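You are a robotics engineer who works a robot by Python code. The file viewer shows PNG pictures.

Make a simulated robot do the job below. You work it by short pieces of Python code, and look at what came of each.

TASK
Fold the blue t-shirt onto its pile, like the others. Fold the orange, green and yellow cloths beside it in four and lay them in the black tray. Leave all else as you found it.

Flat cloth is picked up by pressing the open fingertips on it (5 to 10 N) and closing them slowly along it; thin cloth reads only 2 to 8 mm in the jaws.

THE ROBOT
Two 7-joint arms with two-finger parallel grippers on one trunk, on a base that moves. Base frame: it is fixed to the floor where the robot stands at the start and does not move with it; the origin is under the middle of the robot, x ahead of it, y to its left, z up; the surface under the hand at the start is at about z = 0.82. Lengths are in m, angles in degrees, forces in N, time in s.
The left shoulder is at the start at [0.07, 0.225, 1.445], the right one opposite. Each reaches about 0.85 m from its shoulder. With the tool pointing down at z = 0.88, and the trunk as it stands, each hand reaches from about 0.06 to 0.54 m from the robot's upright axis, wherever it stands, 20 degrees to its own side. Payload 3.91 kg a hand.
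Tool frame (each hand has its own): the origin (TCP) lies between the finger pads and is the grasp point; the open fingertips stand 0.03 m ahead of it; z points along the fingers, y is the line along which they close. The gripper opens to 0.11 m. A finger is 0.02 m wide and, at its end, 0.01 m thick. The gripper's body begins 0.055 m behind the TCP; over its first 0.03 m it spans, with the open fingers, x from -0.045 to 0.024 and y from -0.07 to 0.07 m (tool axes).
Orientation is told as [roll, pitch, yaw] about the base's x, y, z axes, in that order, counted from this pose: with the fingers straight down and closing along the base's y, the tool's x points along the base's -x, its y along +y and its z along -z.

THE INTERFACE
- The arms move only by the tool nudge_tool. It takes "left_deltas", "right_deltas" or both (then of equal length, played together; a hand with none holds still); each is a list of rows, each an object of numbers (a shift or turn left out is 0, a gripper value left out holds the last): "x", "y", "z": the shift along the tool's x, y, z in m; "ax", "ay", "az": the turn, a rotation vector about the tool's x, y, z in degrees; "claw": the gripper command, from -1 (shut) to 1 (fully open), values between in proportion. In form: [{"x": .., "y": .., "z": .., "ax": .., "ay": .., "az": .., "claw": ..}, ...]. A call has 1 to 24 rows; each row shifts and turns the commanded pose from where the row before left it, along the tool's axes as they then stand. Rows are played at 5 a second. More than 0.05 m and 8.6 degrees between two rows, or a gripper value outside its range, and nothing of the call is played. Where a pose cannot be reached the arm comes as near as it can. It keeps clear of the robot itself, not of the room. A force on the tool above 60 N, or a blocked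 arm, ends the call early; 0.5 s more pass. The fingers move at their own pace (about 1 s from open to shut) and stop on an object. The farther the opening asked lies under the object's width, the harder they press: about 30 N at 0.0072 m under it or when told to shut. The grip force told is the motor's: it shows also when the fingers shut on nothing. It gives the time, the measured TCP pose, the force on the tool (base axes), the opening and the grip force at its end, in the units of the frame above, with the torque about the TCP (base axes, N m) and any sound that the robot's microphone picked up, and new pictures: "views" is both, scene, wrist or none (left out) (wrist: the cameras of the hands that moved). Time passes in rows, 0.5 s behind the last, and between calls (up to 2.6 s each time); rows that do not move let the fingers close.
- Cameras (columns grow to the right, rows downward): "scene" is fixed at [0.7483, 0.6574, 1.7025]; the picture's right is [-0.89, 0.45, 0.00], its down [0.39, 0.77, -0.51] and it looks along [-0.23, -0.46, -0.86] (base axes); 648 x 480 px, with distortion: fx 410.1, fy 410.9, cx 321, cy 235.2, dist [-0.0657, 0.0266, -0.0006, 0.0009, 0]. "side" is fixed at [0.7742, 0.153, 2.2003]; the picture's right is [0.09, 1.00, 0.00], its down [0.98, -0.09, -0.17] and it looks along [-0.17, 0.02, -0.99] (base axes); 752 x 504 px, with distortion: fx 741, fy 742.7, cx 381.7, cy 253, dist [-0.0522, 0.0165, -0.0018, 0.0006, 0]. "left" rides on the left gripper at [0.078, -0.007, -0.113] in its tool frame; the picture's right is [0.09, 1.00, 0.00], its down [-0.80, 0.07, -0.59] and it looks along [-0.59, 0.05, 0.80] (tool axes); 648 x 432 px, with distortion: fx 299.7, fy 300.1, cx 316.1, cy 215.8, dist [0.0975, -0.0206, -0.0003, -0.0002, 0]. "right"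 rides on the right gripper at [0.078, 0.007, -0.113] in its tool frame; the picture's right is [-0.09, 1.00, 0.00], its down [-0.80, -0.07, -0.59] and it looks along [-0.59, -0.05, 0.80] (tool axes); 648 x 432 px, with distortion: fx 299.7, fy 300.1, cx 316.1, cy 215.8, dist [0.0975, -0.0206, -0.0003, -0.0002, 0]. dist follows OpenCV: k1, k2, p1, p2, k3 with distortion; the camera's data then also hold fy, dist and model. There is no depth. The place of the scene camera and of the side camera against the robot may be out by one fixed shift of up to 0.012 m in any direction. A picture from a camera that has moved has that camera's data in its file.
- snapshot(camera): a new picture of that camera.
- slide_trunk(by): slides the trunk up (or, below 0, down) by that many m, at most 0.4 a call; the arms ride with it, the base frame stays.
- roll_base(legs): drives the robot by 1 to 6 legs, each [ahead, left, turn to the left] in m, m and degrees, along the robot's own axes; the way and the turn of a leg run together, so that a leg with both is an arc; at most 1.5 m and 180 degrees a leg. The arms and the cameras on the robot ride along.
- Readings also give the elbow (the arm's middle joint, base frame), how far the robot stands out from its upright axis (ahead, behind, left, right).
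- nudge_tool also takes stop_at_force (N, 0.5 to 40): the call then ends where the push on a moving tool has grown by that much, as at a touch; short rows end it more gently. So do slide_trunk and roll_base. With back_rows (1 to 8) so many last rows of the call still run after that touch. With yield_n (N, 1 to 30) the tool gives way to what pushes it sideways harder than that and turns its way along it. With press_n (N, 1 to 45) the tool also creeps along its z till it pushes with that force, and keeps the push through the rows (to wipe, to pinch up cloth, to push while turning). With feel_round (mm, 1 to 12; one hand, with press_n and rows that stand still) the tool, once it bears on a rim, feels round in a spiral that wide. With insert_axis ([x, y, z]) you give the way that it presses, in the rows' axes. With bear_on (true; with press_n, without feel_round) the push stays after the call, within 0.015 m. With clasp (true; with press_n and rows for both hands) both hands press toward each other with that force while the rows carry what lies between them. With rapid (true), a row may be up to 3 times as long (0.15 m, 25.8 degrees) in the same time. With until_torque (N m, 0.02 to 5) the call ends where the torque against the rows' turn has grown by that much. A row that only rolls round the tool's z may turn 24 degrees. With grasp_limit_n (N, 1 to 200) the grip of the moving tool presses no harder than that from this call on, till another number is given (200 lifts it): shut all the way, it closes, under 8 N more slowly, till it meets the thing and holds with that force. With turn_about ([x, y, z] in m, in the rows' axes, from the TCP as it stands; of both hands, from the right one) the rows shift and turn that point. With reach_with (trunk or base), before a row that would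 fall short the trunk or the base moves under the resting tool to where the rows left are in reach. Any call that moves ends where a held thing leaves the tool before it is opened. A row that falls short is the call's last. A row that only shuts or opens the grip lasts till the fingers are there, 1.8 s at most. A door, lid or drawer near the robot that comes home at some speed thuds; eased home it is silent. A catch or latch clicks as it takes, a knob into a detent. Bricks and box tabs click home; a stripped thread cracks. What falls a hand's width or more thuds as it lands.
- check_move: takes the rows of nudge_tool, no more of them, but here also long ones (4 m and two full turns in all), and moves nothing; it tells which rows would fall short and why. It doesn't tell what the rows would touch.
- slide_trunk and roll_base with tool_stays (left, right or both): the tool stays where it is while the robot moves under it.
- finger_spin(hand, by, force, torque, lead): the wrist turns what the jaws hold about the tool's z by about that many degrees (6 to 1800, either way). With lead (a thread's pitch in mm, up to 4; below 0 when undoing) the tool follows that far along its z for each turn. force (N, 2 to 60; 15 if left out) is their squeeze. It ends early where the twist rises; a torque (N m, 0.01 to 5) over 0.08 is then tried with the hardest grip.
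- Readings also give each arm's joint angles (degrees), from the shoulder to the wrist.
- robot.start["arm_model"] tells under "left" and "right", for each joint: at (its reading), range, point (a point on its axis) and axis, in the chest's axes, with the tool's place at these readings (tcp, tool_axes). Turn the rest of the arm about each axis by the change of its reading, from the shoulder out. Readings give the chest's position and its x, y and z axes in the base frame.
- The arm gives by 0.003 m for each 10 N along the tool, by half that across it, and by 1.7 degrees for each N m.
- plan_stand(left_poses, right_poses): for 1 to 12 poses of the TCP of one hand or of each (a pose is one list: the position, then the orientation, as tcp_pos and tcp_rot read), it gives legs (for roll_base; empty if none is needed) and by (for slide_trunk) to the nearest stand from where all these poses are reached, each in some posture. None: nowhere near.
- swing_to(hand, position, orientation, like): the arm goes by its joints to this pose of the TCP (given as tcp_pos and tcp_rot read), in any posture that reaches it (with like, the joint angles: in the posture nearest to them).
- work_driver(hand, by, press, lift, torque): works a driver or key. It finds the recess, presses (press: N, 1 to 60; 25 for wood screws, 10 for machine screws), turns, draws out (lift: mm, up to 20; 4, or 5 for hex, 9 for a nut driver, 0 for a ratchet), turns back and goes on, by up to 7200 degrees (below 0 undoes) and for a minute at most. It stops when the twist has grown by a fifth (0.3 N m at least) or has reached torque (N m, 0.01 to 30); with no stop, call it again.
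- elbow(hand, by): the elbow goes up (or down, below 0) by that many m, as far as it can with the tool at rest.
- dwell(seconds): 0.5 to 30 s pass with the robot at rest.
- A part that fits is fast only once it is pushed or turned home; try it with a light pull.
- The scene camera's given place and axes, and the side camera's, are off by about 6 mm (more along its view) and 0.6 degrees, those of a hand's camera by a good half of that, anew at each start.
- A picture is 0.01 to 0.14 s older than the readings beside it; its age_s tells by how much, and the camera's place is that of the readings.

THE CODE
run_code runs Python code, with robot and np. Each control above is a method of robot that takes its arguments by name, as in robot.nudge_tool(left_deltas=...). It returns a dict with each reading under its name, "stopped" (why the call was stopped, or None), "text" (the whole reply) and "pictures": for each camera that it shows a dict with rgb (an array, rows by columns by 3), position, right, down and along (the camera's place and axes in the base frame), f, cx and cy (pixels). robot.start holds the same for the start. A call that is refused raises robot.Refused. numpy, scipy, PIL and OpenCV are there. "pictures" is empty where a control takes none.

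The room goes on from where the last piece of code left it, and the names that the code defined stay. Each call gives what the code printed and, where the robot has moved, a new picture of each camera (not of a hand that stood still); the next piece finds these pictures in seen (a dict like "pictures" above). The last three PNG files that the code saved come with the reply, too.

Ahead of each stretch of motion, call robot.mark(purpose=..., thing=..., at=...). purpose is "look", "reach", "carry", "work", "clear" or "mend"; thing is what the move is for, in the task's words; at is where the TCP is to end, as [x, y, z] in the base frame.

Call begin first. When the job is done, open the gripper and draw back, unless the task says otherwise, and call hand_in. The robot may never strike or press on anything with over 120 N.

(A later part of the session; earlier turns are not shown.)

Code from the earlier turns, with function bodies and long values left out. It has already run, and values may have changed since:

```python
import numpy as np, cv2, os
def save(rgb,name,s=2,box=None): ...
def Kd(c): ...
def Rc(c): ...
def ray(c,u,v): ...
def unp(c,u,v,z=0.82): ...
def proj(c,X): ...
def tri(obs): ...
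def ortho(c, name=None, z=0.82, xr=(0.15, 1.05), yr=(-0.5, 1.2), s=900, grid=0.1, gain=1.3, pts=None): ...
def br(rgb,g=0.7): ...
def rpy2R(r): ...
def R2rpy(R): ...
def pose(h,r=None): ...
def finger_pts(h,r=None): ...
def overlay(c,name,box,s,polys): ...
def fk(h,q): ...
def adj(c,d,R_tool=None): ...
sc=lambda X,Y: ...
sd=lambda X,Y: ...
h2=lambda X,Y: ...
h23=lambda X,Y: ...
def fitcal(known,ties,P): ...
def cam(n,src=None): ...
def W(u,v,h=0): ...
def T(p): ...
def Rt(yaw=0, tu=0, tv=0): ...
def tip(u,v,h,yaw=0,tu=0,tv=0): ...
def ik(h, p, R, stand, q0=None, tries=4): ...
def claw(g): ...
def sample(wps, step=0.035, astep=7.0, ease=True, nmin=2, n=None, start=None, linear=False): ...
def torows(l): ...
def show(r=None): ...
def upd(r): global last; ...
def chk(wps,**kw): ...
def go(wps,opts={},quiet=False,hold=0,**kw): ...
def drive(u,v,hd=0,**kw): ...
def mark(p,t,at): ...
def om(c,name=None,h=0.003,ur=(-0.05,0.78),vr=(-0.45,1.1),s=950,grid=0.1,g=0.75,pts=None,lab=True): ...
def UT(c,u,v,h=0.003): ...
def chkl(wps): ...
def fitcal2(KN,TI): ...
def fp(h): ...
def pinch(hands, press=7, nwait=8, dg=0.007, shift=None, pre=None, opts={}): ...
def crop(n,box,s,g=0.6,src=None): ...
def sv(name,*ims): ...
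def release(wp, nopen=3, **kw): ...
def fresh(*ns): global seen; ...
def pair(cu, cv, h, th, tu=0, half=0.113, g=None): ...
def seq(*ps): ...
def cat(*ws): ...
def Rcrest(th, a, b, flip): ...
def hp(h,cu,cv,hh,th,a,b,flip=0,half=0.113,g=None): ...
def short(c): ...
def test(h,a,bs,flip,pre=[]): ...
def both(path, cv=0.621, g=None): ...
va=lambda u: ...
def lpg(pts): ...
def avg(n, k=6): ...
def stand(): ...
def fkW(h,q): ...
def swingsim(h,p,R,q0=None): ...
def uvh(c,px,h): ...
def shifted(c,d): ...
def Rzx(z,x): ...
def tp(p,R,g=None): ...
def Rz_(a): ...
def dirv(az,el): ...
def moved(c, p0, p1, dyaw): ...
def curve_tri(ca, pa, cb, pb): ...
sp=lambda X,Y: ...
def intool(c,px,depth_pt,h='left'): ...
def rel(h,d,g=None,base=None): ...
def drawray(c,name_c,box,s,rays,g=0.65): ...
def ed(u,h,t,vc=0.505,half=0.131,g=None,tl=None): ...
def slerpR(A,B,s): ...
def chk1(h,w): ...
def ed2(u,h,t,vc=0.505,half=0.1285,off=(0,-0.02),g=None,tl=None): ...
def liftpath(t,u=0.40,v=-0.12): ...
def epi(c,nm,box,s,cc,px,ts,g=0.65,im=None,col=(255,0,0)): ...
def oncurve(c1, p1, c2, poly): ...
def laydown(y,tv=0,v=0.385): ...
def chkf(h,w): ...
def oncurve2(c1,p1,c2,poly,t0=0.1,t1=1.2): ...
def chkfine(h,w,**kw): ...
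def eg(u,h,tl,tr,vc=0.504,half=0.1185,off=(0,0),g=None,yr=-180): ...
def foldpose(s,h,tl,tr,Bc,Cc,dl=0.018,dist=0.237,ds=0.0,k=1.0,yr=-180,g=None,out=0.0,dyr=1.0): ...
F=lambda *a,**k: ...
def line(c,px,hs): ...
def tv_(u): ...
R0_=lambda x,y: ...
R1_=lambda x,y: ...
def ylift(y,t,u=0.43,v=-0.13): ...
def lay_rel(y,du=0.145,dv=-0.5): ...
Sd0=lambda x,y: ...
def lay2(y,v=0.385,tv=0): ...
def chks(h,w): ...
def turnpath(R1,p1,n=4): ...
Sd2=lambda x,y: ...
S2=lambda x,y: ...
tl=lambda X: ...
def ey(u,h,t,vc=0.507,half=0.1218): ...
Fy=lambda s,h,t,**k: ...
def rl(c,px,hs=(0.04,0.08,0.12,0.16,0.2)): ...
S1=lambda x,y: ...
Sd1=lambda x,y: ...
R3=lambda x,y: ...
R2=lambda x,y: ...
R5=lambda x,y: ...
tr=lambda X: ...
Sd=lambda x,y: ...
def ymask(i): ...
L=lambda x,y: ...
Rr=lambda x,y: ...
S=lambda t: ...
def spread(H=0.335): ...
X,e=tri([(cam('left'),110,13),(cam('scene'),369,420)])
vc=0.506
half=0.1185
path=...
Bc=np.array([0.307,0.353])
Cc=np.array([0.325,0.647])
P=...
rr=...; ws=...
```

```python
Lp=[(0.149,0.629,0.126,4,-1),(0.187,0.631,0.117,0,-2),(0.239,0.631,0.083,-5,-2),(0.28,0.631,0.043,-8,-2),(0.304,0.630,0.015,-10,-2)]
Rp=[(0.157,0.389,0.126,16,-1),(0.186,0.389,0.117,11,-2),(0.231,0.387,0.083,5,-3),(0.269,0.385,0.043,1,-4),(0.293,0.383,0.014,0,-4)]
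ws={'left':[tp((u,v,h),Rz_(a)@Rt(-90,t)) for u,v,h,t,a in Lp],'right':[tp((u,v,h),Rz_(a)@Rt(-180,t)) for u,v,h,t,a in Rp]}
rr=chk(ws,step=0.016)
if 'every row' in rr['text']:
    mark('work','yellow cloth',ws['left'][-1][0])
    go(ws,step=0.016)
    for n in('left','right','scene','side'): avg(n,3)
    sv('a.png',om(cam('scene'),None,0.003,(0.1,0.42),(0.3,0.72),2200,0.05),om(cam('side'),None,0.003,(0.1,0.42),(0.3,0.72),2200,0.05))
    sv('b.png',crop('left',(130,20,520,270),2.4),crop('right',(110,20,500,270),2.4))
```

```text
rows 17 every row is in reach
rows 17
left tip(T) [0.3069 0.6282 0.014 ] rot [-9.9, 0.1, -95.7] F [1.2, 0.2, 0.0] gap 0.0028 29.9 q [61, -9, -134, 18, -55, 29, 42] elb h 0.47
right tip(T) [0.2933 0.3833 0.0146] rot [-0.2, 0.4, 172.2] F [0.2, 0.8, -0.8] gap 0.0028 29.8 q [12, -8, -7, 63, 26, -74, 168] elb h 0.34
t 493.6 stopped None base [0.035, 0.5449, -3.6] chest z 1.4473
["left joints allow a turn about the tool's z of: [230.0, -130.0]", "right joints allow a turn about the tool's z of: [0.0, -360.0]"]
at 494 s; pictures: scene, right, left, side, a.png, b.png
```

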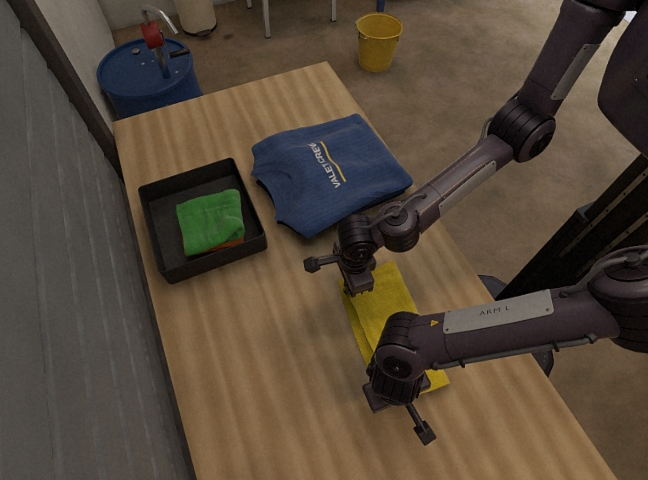

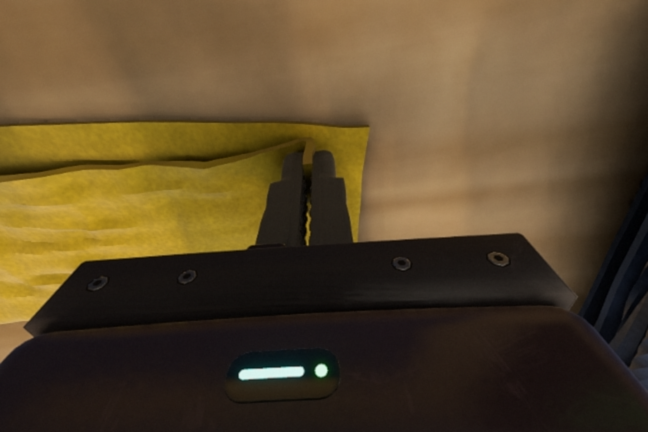

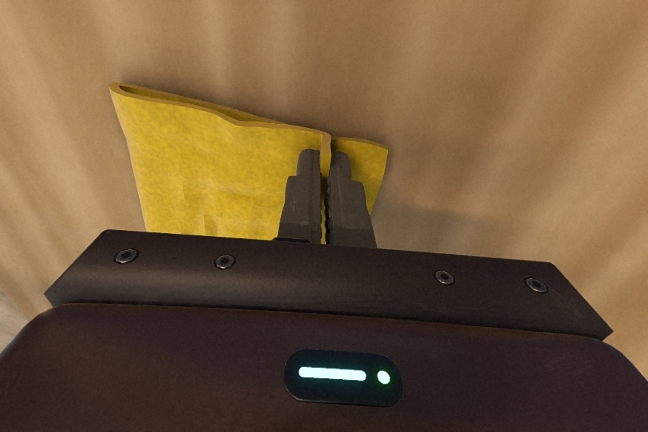

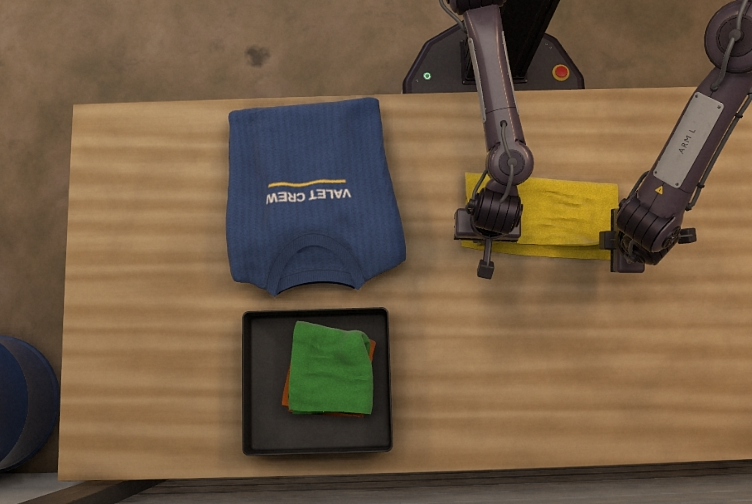

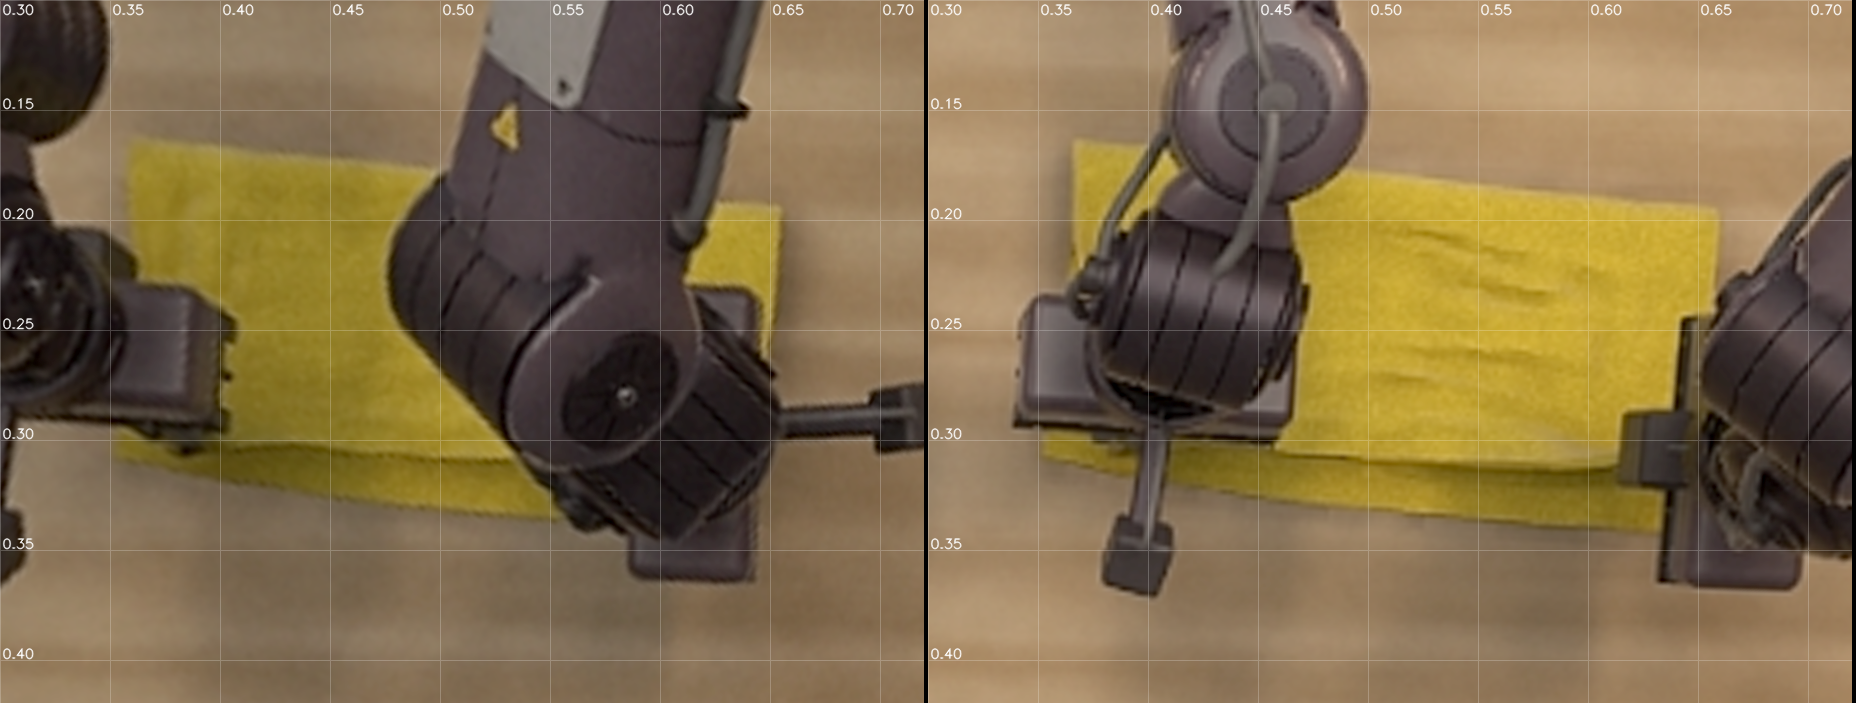

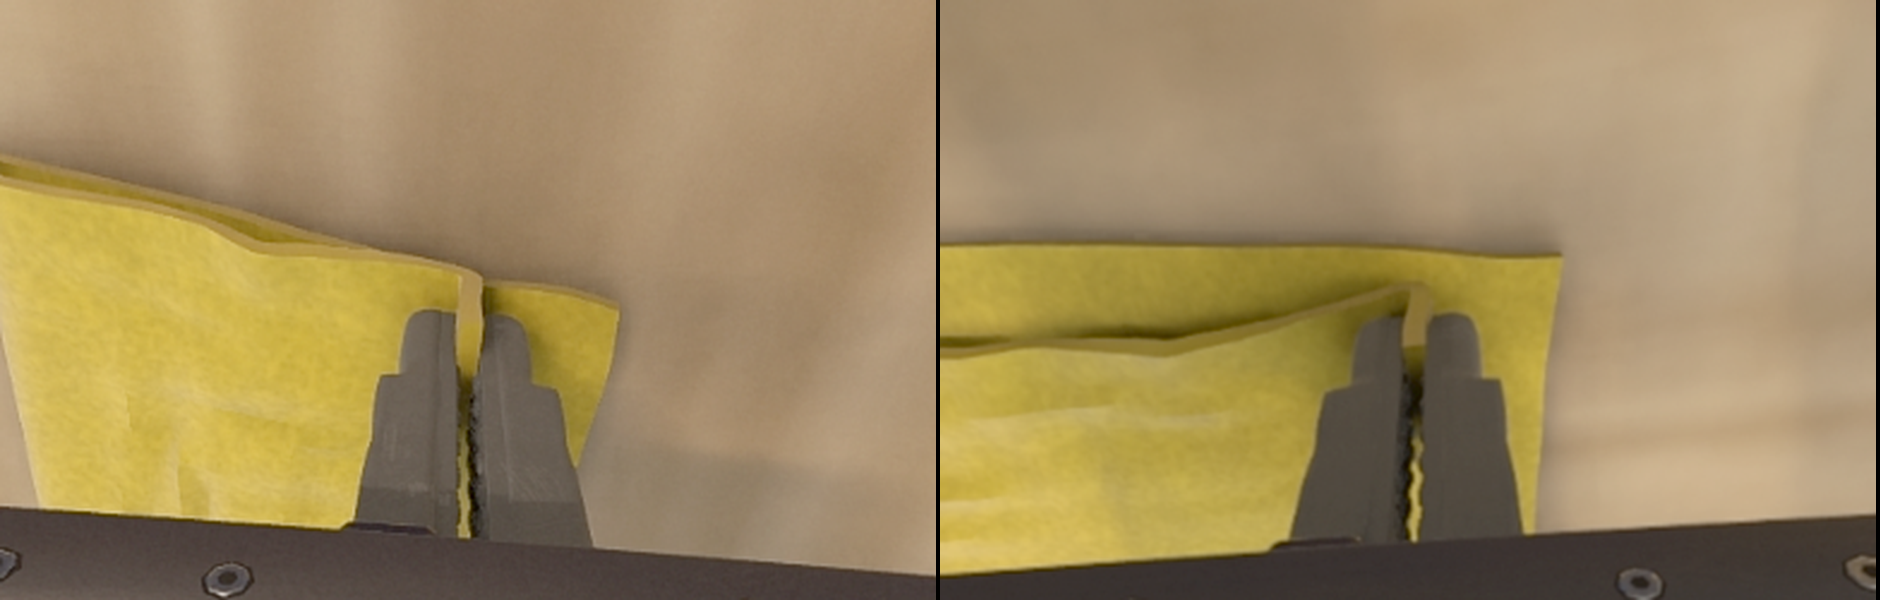

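```python
def tpl(u,v,h,a,y,t,g=None): return tp((u,v,h),Rz_(a)@Rt(y,t),g)
wl=[tpl(0.314,0.629,0.014,-2,-90,-9,0.03),tpl(0.322,0.648,0.024,-2,-90,-5),tpl(0.318,0.662,0.055,-2,-82,0,0.04),tpl(0.285,0.59,0.10,0,-40,0,0.06),tpl(0.257,0.508,0.085,0,-6,0,0.08)]
wr=[tpl(0.299,0.381,0.014,-4,-180,0,0.03),tpl(0.303,0.366,0.027,-4,-180,2),tpl(0.295,0.345,0.065,-3,-176,6),tpl(0.24,0.29,0.16,0,-150,14),tpl(0.19,0.23,0.22,0,-125,20)]
ws={'left':wl,'right':wr};rr=chk(ws,step=0.025)
```

```text
rows 16 every row is in reach
at 494 s; pictures: scene, side
```

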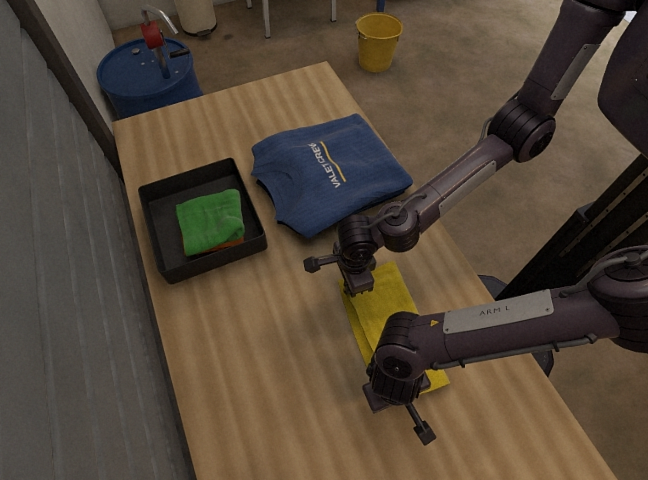

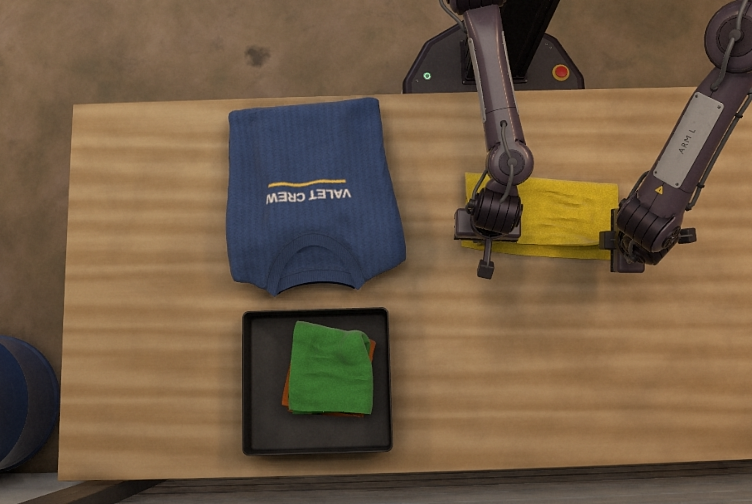

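```python
wr=[tpl(0.299,0.381,0.014,-4,-180,0,0.03),tpl(0.303,0.366,0.027,-4,-180,2),tpl(0.295,0.345,0.065,-3,-176,6),tpl(0.24,0.29,0.16,0,-165,14),tpl(0.19,0.23,0.22,0,-150,20)]
ws={'left':wl,'right':wr};rr=chk(ws,step=0.025)
if 'every row' in rr['text']:
    mark('clear','yellow cloth',wl[-1][0])
    release(ws,nopen=3,step=0.025,astep=7.5)
    for n in('left','scene','side'): avg(n,3)
    sv('a.png',om(cam('scene'),None,0.005,(0.1,0.42),(0.3,0.72),2200,0.05),om(cam('side'),None,0.005,(0.1,0.42),(0.3,0.72),2200,0.05))
    sv('b.png',crop('left',(0,0,648,300),1.5),om(cam('left'),None,0.005,(0.1,0.42),(0.3,0.72),2200,0.05))
```

```text
rows 16 every row is in reach
left tip(T) [0.2547 0.5096 0.086 ] rot [0.1, 0.2, -9.6] F [-0.8, 1.1, -0.9] gap 0.0787 0.1 q [60, 3, -94, 58, -69, -22, 137] elb h 0.48
right tip(T) [0.1915 0.2301 0.2205] rot [10.3, 16.9, -152.0] F [1.1, 0.5, -0.6] gap 0.0297 0.1 q [-18, -8, 10, 128, 31, -89, 106] elb h 0.34
t 498.6 stopped None base [0.035, 0.5448, -3.6] chest z 1.4472
at 499 s; pictures: scene, right, left, side, a.png, b.png
```

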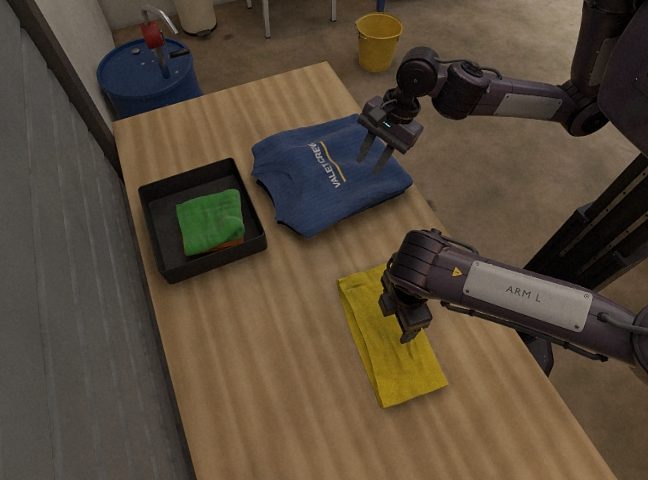

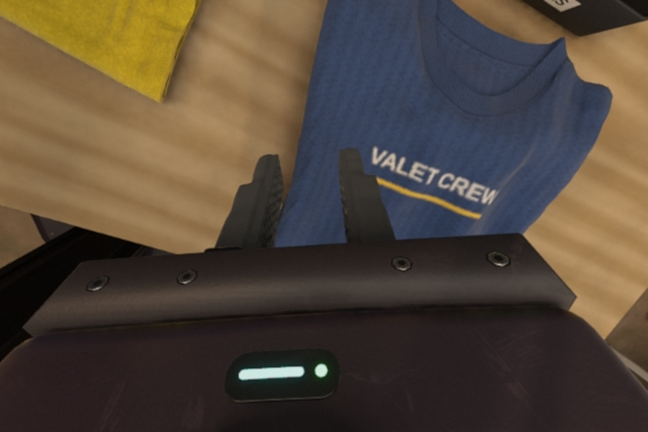

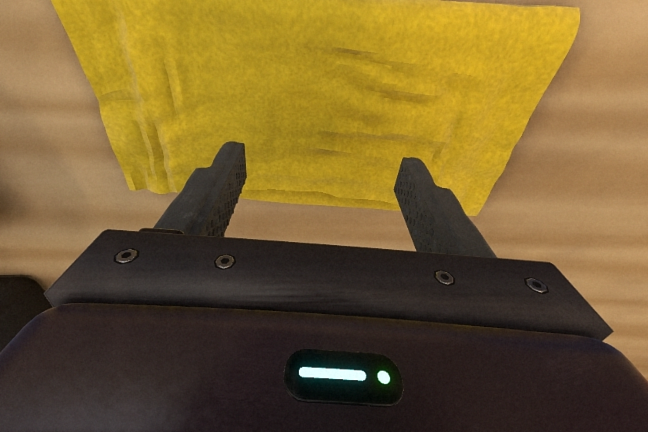

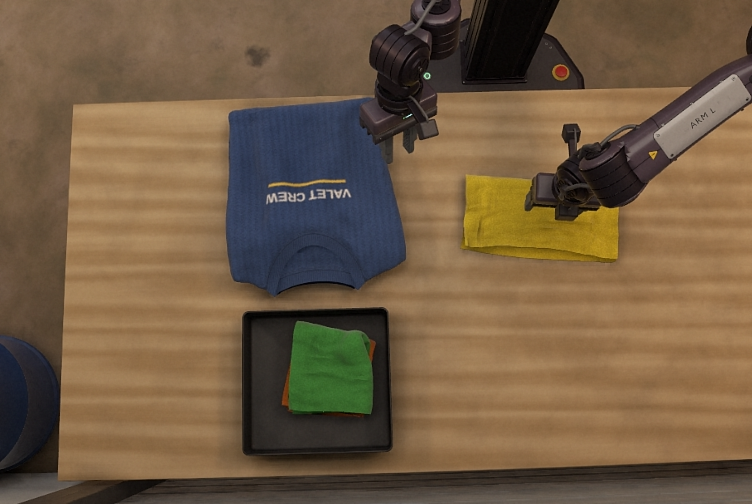

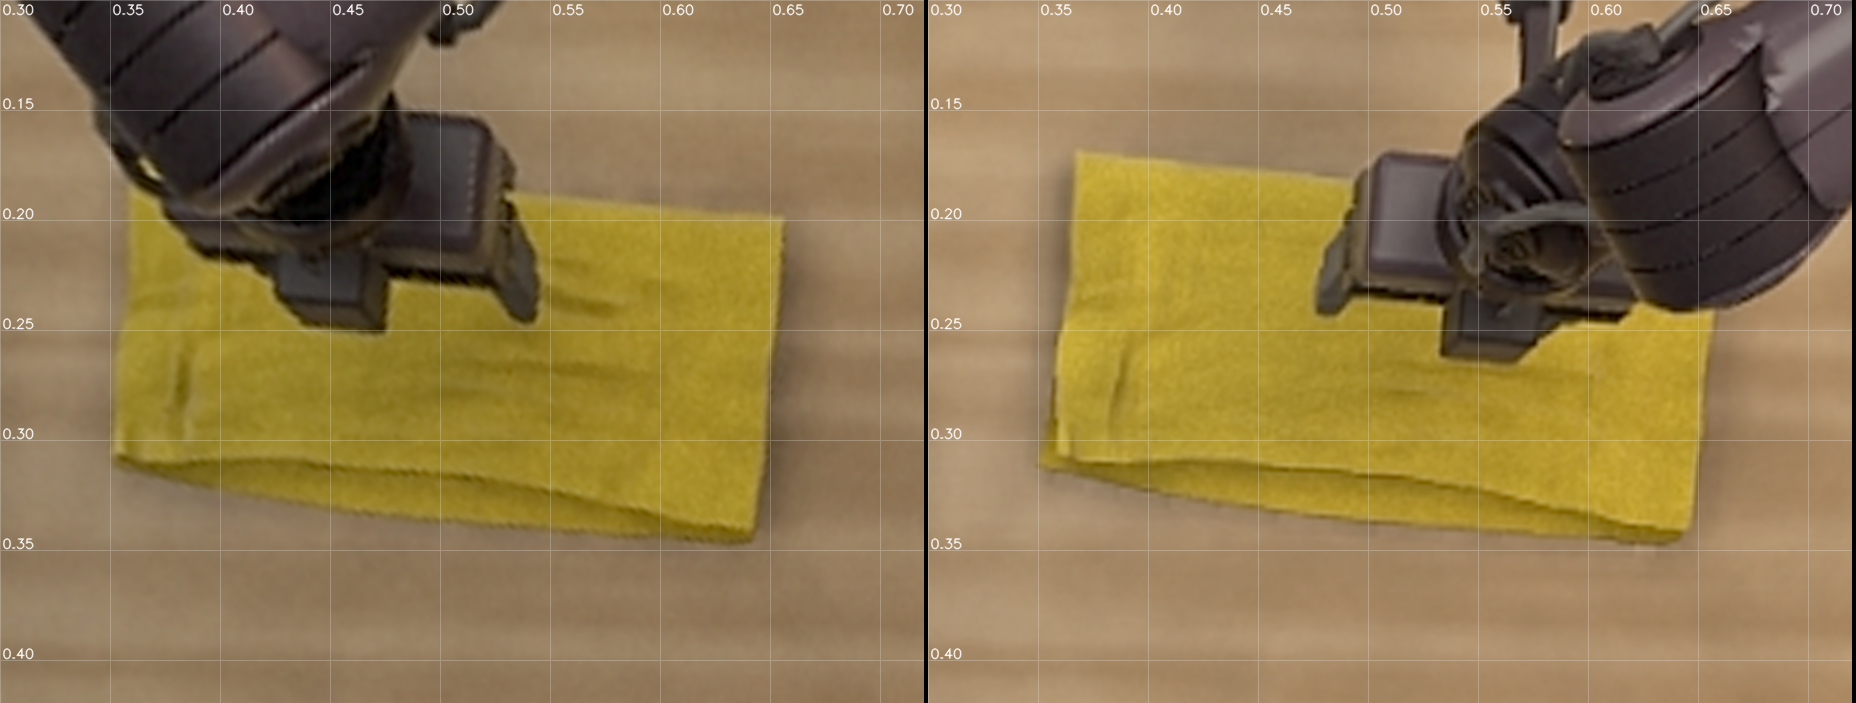

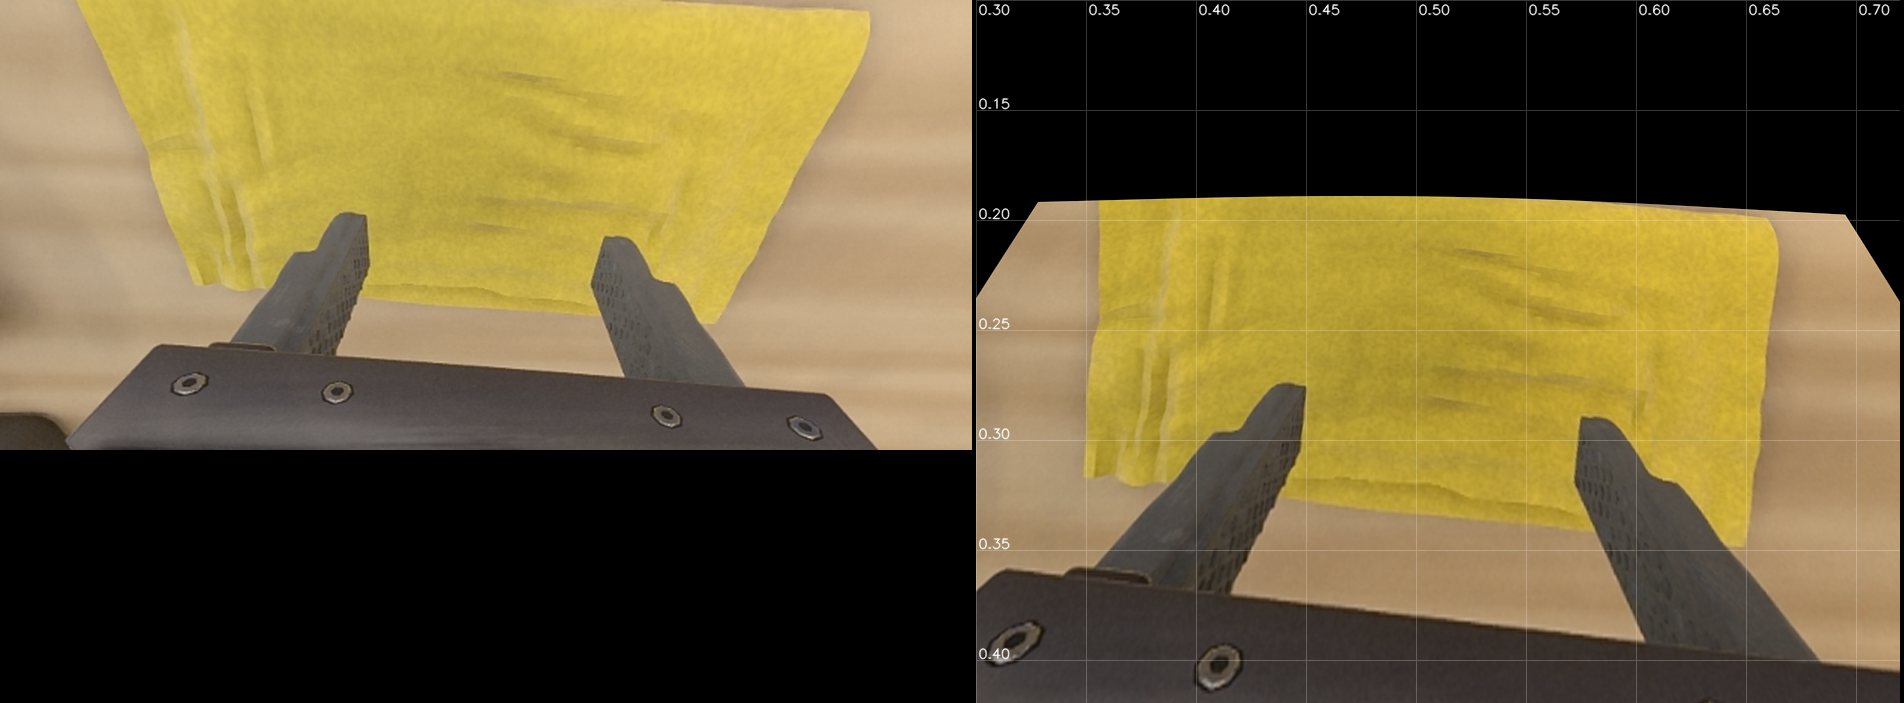

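```python
w=tip(0.252,0.5045,0.02,-6,0)
mark('reach','yellow cloth',w[0])
go({'left':[(*w,0.08)]},step=0.025)
r=pinch(['left'],press=8,nwait=7,dg=0.0055)
for n in('left','scene','side','right'): avg(n,3)
sv('a.png',om(cam('scene'),None,0.005,(0.1,0.42),(0.3,0.72),2200,0.05),om(cam('side'),None,0.005,(0.1,0.42),(0.3,0.72),2200,0.05))
sv('b.png',crop('left',(100,0,560,280),2.4),crop('right',(0,0,300,200),2.4))
```

```text
rows 5
left tip(T) [0.2531 0.5038 0.0196] rot [0.1, 0.2, -9.5] F [-0.2, 1.8, 0.6] gap 0.0787 0.0 q [54, -4, -97, 42, -60, -20, 127] elb h 0.45
right tip(T) [0.1916 0.2299 0.2204] rot [10.3, 16.9, -152.0] F [1.1, 0.5, -0.6] gap 0.0297 0.1 q [-18, -8, 10, 128, 31, -89, 106] elb h 0.34
t 500.1 stopped None base [0.035, 0.5448, -3.6] chest z 1.4472
["left joints allow a turn about the tool's z of: [330.0, -120.0]"]
left tip(T) [0.2533 0.5028 0.007 ] rot [-0.4, 0.1, -9.9] F [1.1, 2.4, 7.9] gap 0.0098 30.3 q [53, -6, -97, 37, -58, -19, 124] elb h 0.45
right tip(T) [0.1913 0.23   0.2206] rot [10.3, 16.9, -152.0] F [1.1, 0.5, -0.6] gap 0.0297 0.1 q [-18, -8, 10, 128, 31, -89, 106] elb h 0.34
t 505.1 stopped None base [0.035, 0.5448, -3.6] chest z 1.4473
["left joints allow a turn about the tool's z of: [330.0, -120.0]"]
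at 505 s; pictures: scene, left, side, a.png, b.png
```

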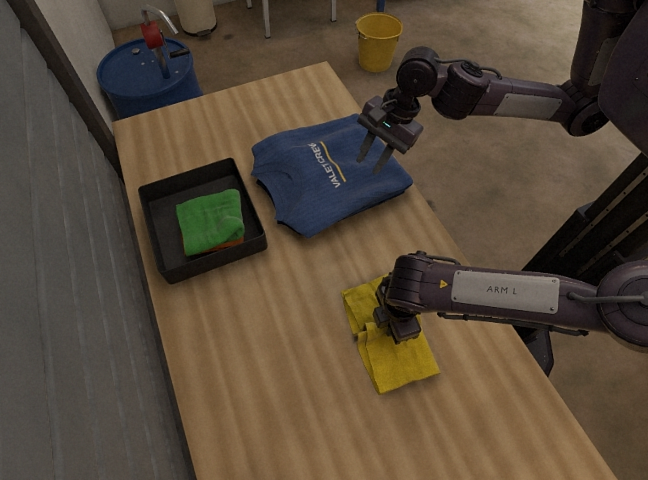

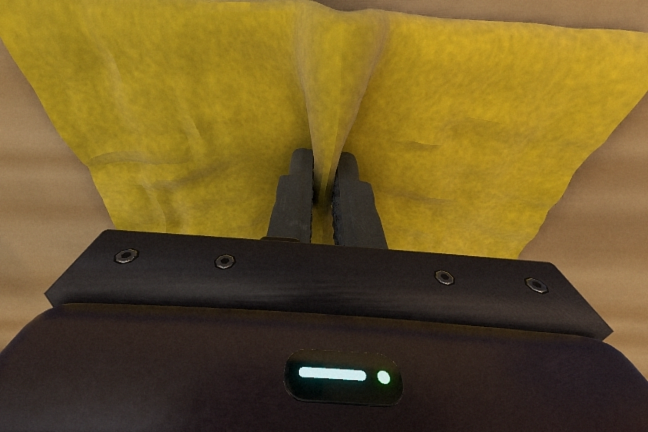

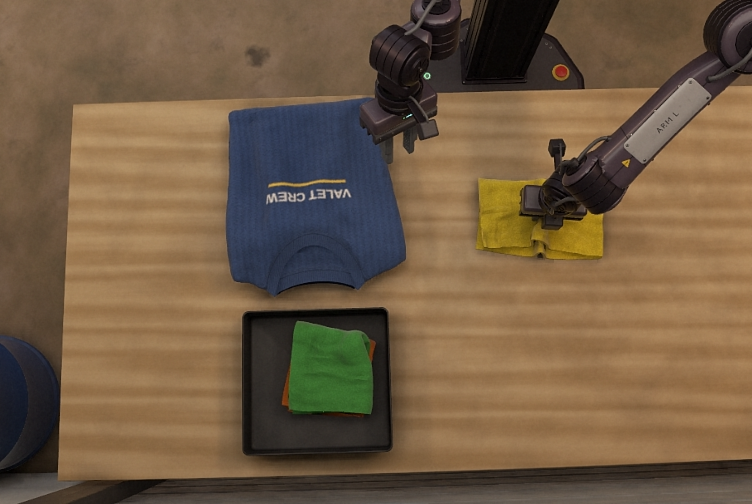

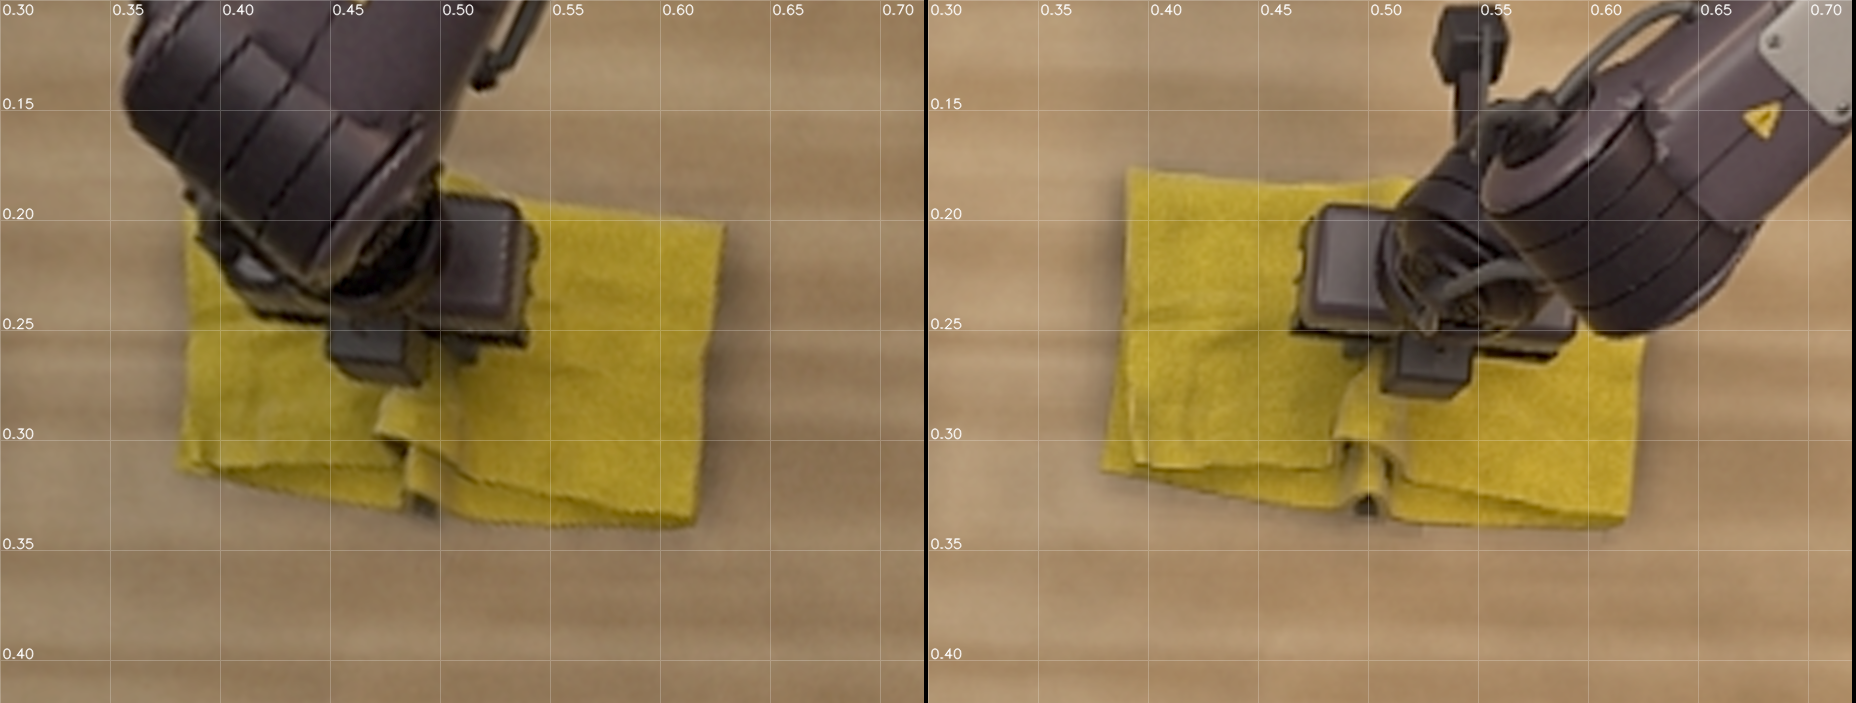

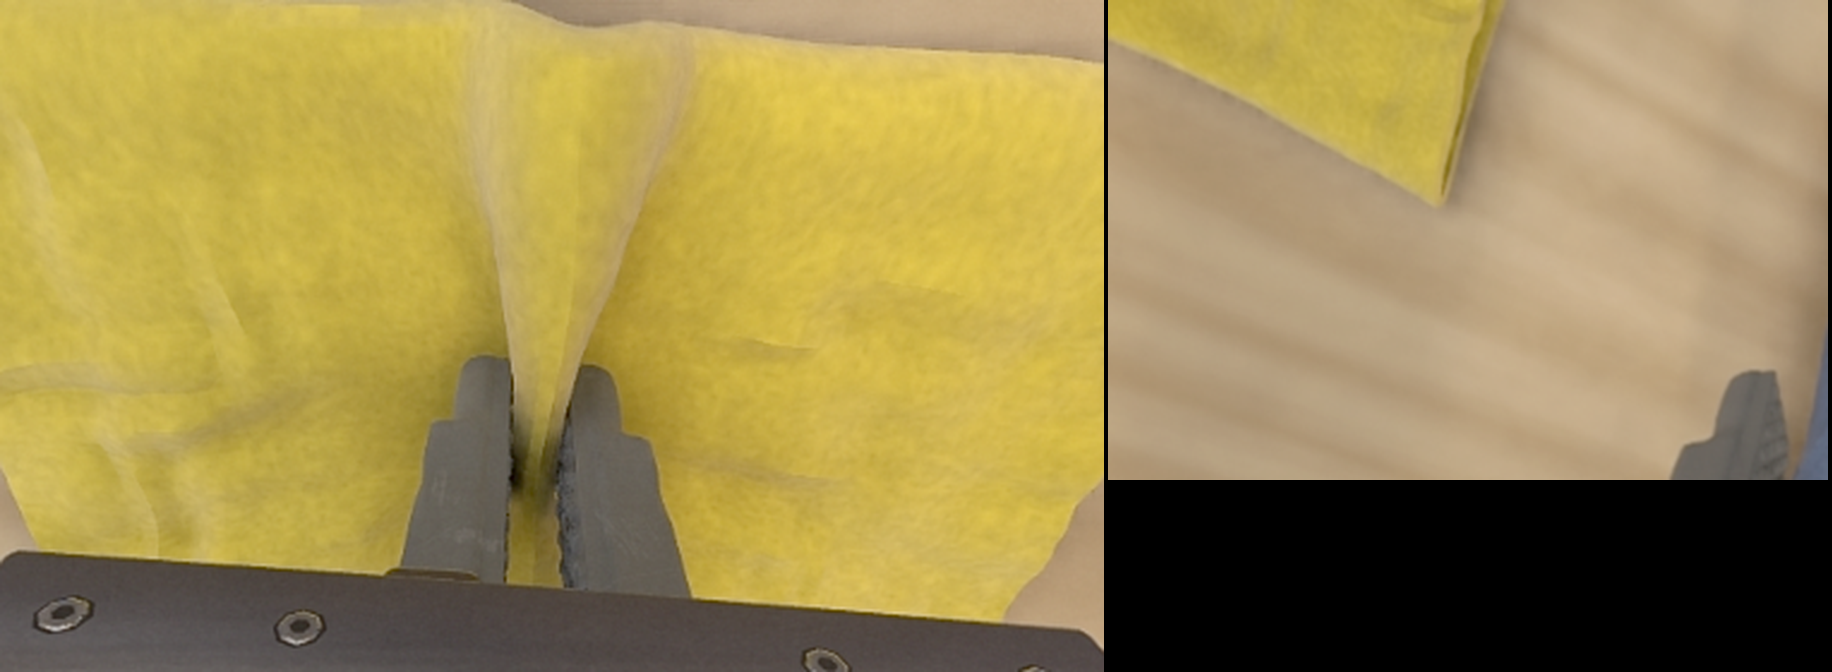

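```python
ws={'left':[tip(0.254,0.503,0.06,-6,0),tip(0.262,0.507,0.135,-8,1),tip(0.33,0.55,0.215,-45,6),tip(0.44,0.62,0.26,-96,12)]}
rr=chk(ws,step=0.022,astep=6)
if 'every row' in rr['text']:
    mark('carry','yellow cloth',ws['left'][-1][0])
    go(ws,step=0.022,astep=6)
    for n in('left','scene','side'): avg(n,3)
    sv('a.png',crop('scene',(220,280,440,480),4),crop('side',(560,180,752,380),4))
    sv('b.png',crop('left',(130,0,520,270),3))
```

```text
rows 23 every row is in reach
rows 23
left tip(T) [0.438  0.6211 0.2578] rot [11.9, 1.4, -99.1] F [0.1, 0.7, -0.7] gap 0.009 28.0 q [93, 11, -115, 61, -63, 5, 47] elb h 0.64
right tip(T) [0.1917 0.2306 0.2205] rot [10.3, 16.9, -152.0] F [1.4, 1.5, -1.1] gap 0.0297 0.1 q [-18, -8, 10, 128, 31, -89, 106] elb h 0.34
t 510.8 stopped None base [0.035, 0.5448, -3.6] chest z 1.4473
["left joints allow a turn about the tool's z of: [240.0, -150.0]"]
at 511 s; pictures: scene, left, side, a.png, b.png
```

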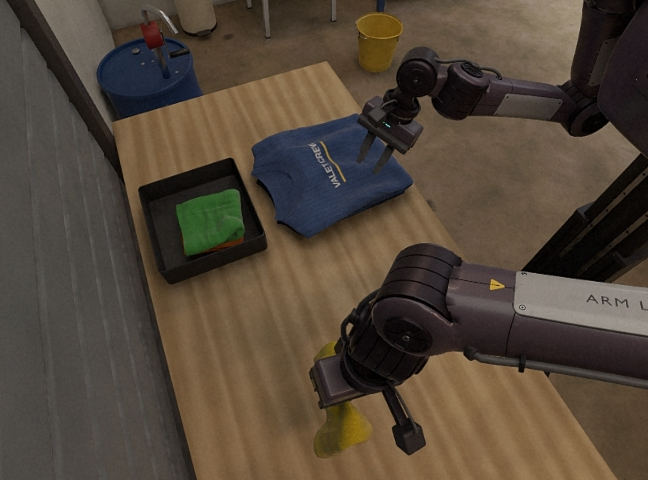

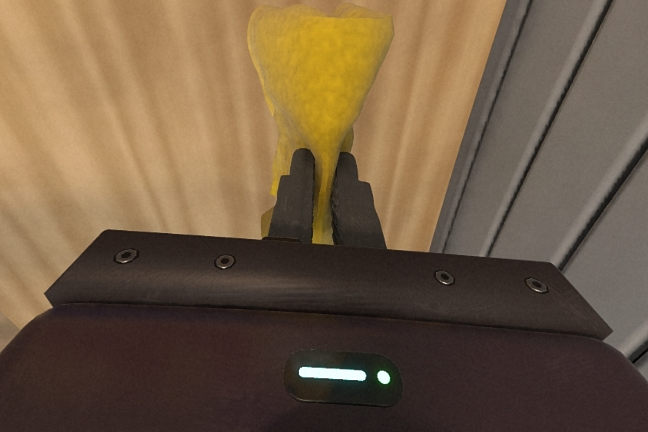

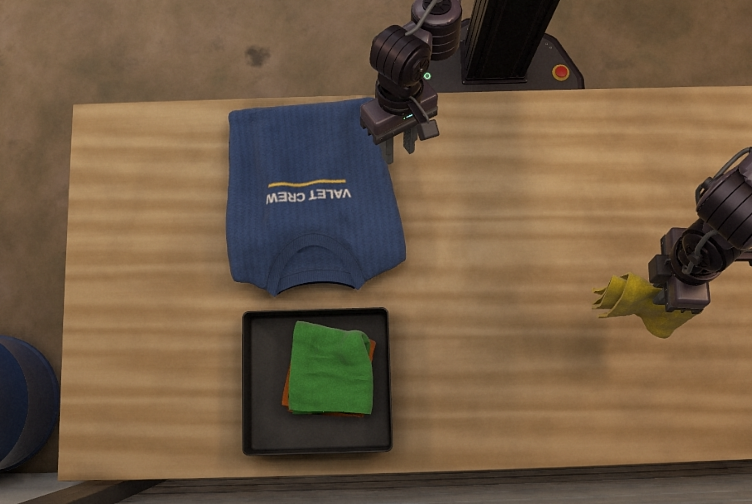

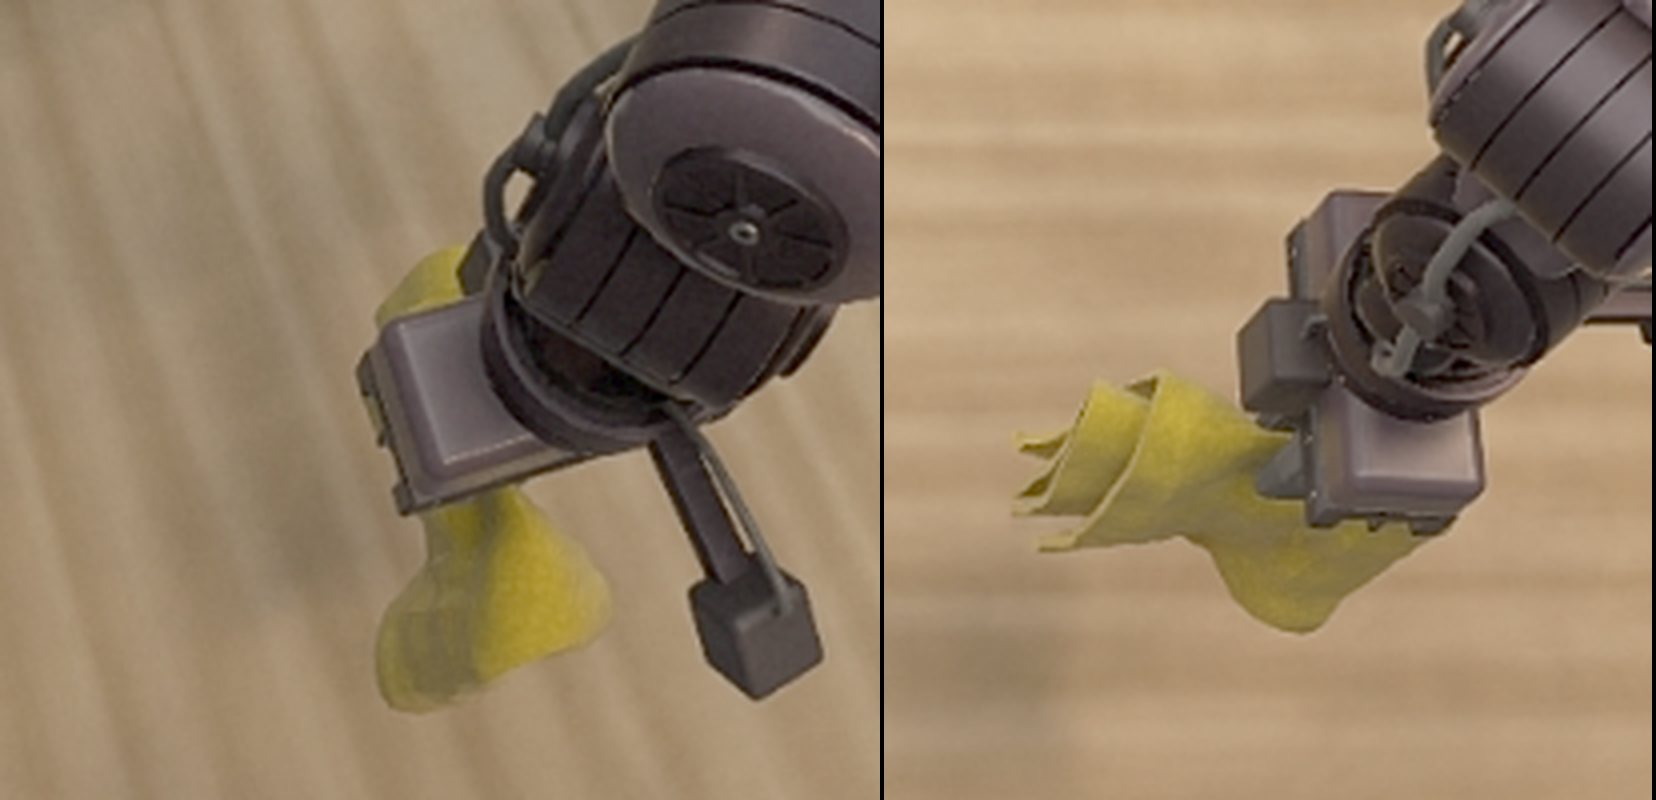

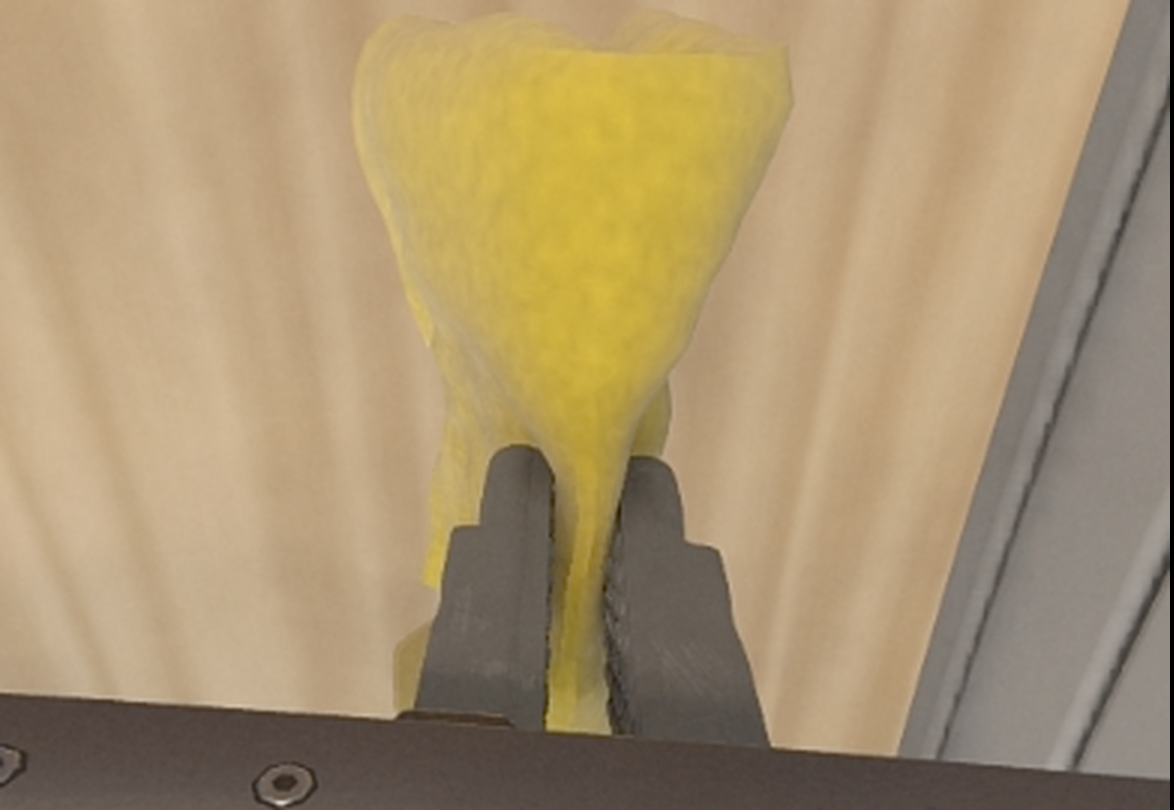

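```python
mark('carry','yellow cloth',tip(0.586,0.088,0.258,-96,12)[0])
drive(-0.055,0.0)
for n in('left','scene','side','right'): avg(n,4)
sv('a.png',crop('scene',(120,100,320,300),4.4),crop('side',(220,270,420,470),4.4))
sv('b.png',crop('left',(0,0,648,300),1.5),crop('right',(0,0,648,300),1.4))
```

```text
base T [-0.055 -0.002  0.   ]
left tip(T) [0.5859 0.0884 0.2574] rot [12.0, 1.6, -99.5] F [1.1, 0.9, -1.7] gap 0.009 28.1 q [93, 11, -115, 61, -63, 4, 47] elb h 0.64
right tip(T) [ 0.3396 -0.3013  0.2199] rot [10.2, 17.1, -152.1] F [1.0, 0.3, -1.1] gap 0.0297 0.0 q [-18, -9, 10, 128, 31, -89, 105] elb h 0.34
t 515.3 stopped None base [0.1495, 0.0019, -3.9] chest z 1.4473
at 516 s; pictures: scene, right, left, side, a.png, b.png
```

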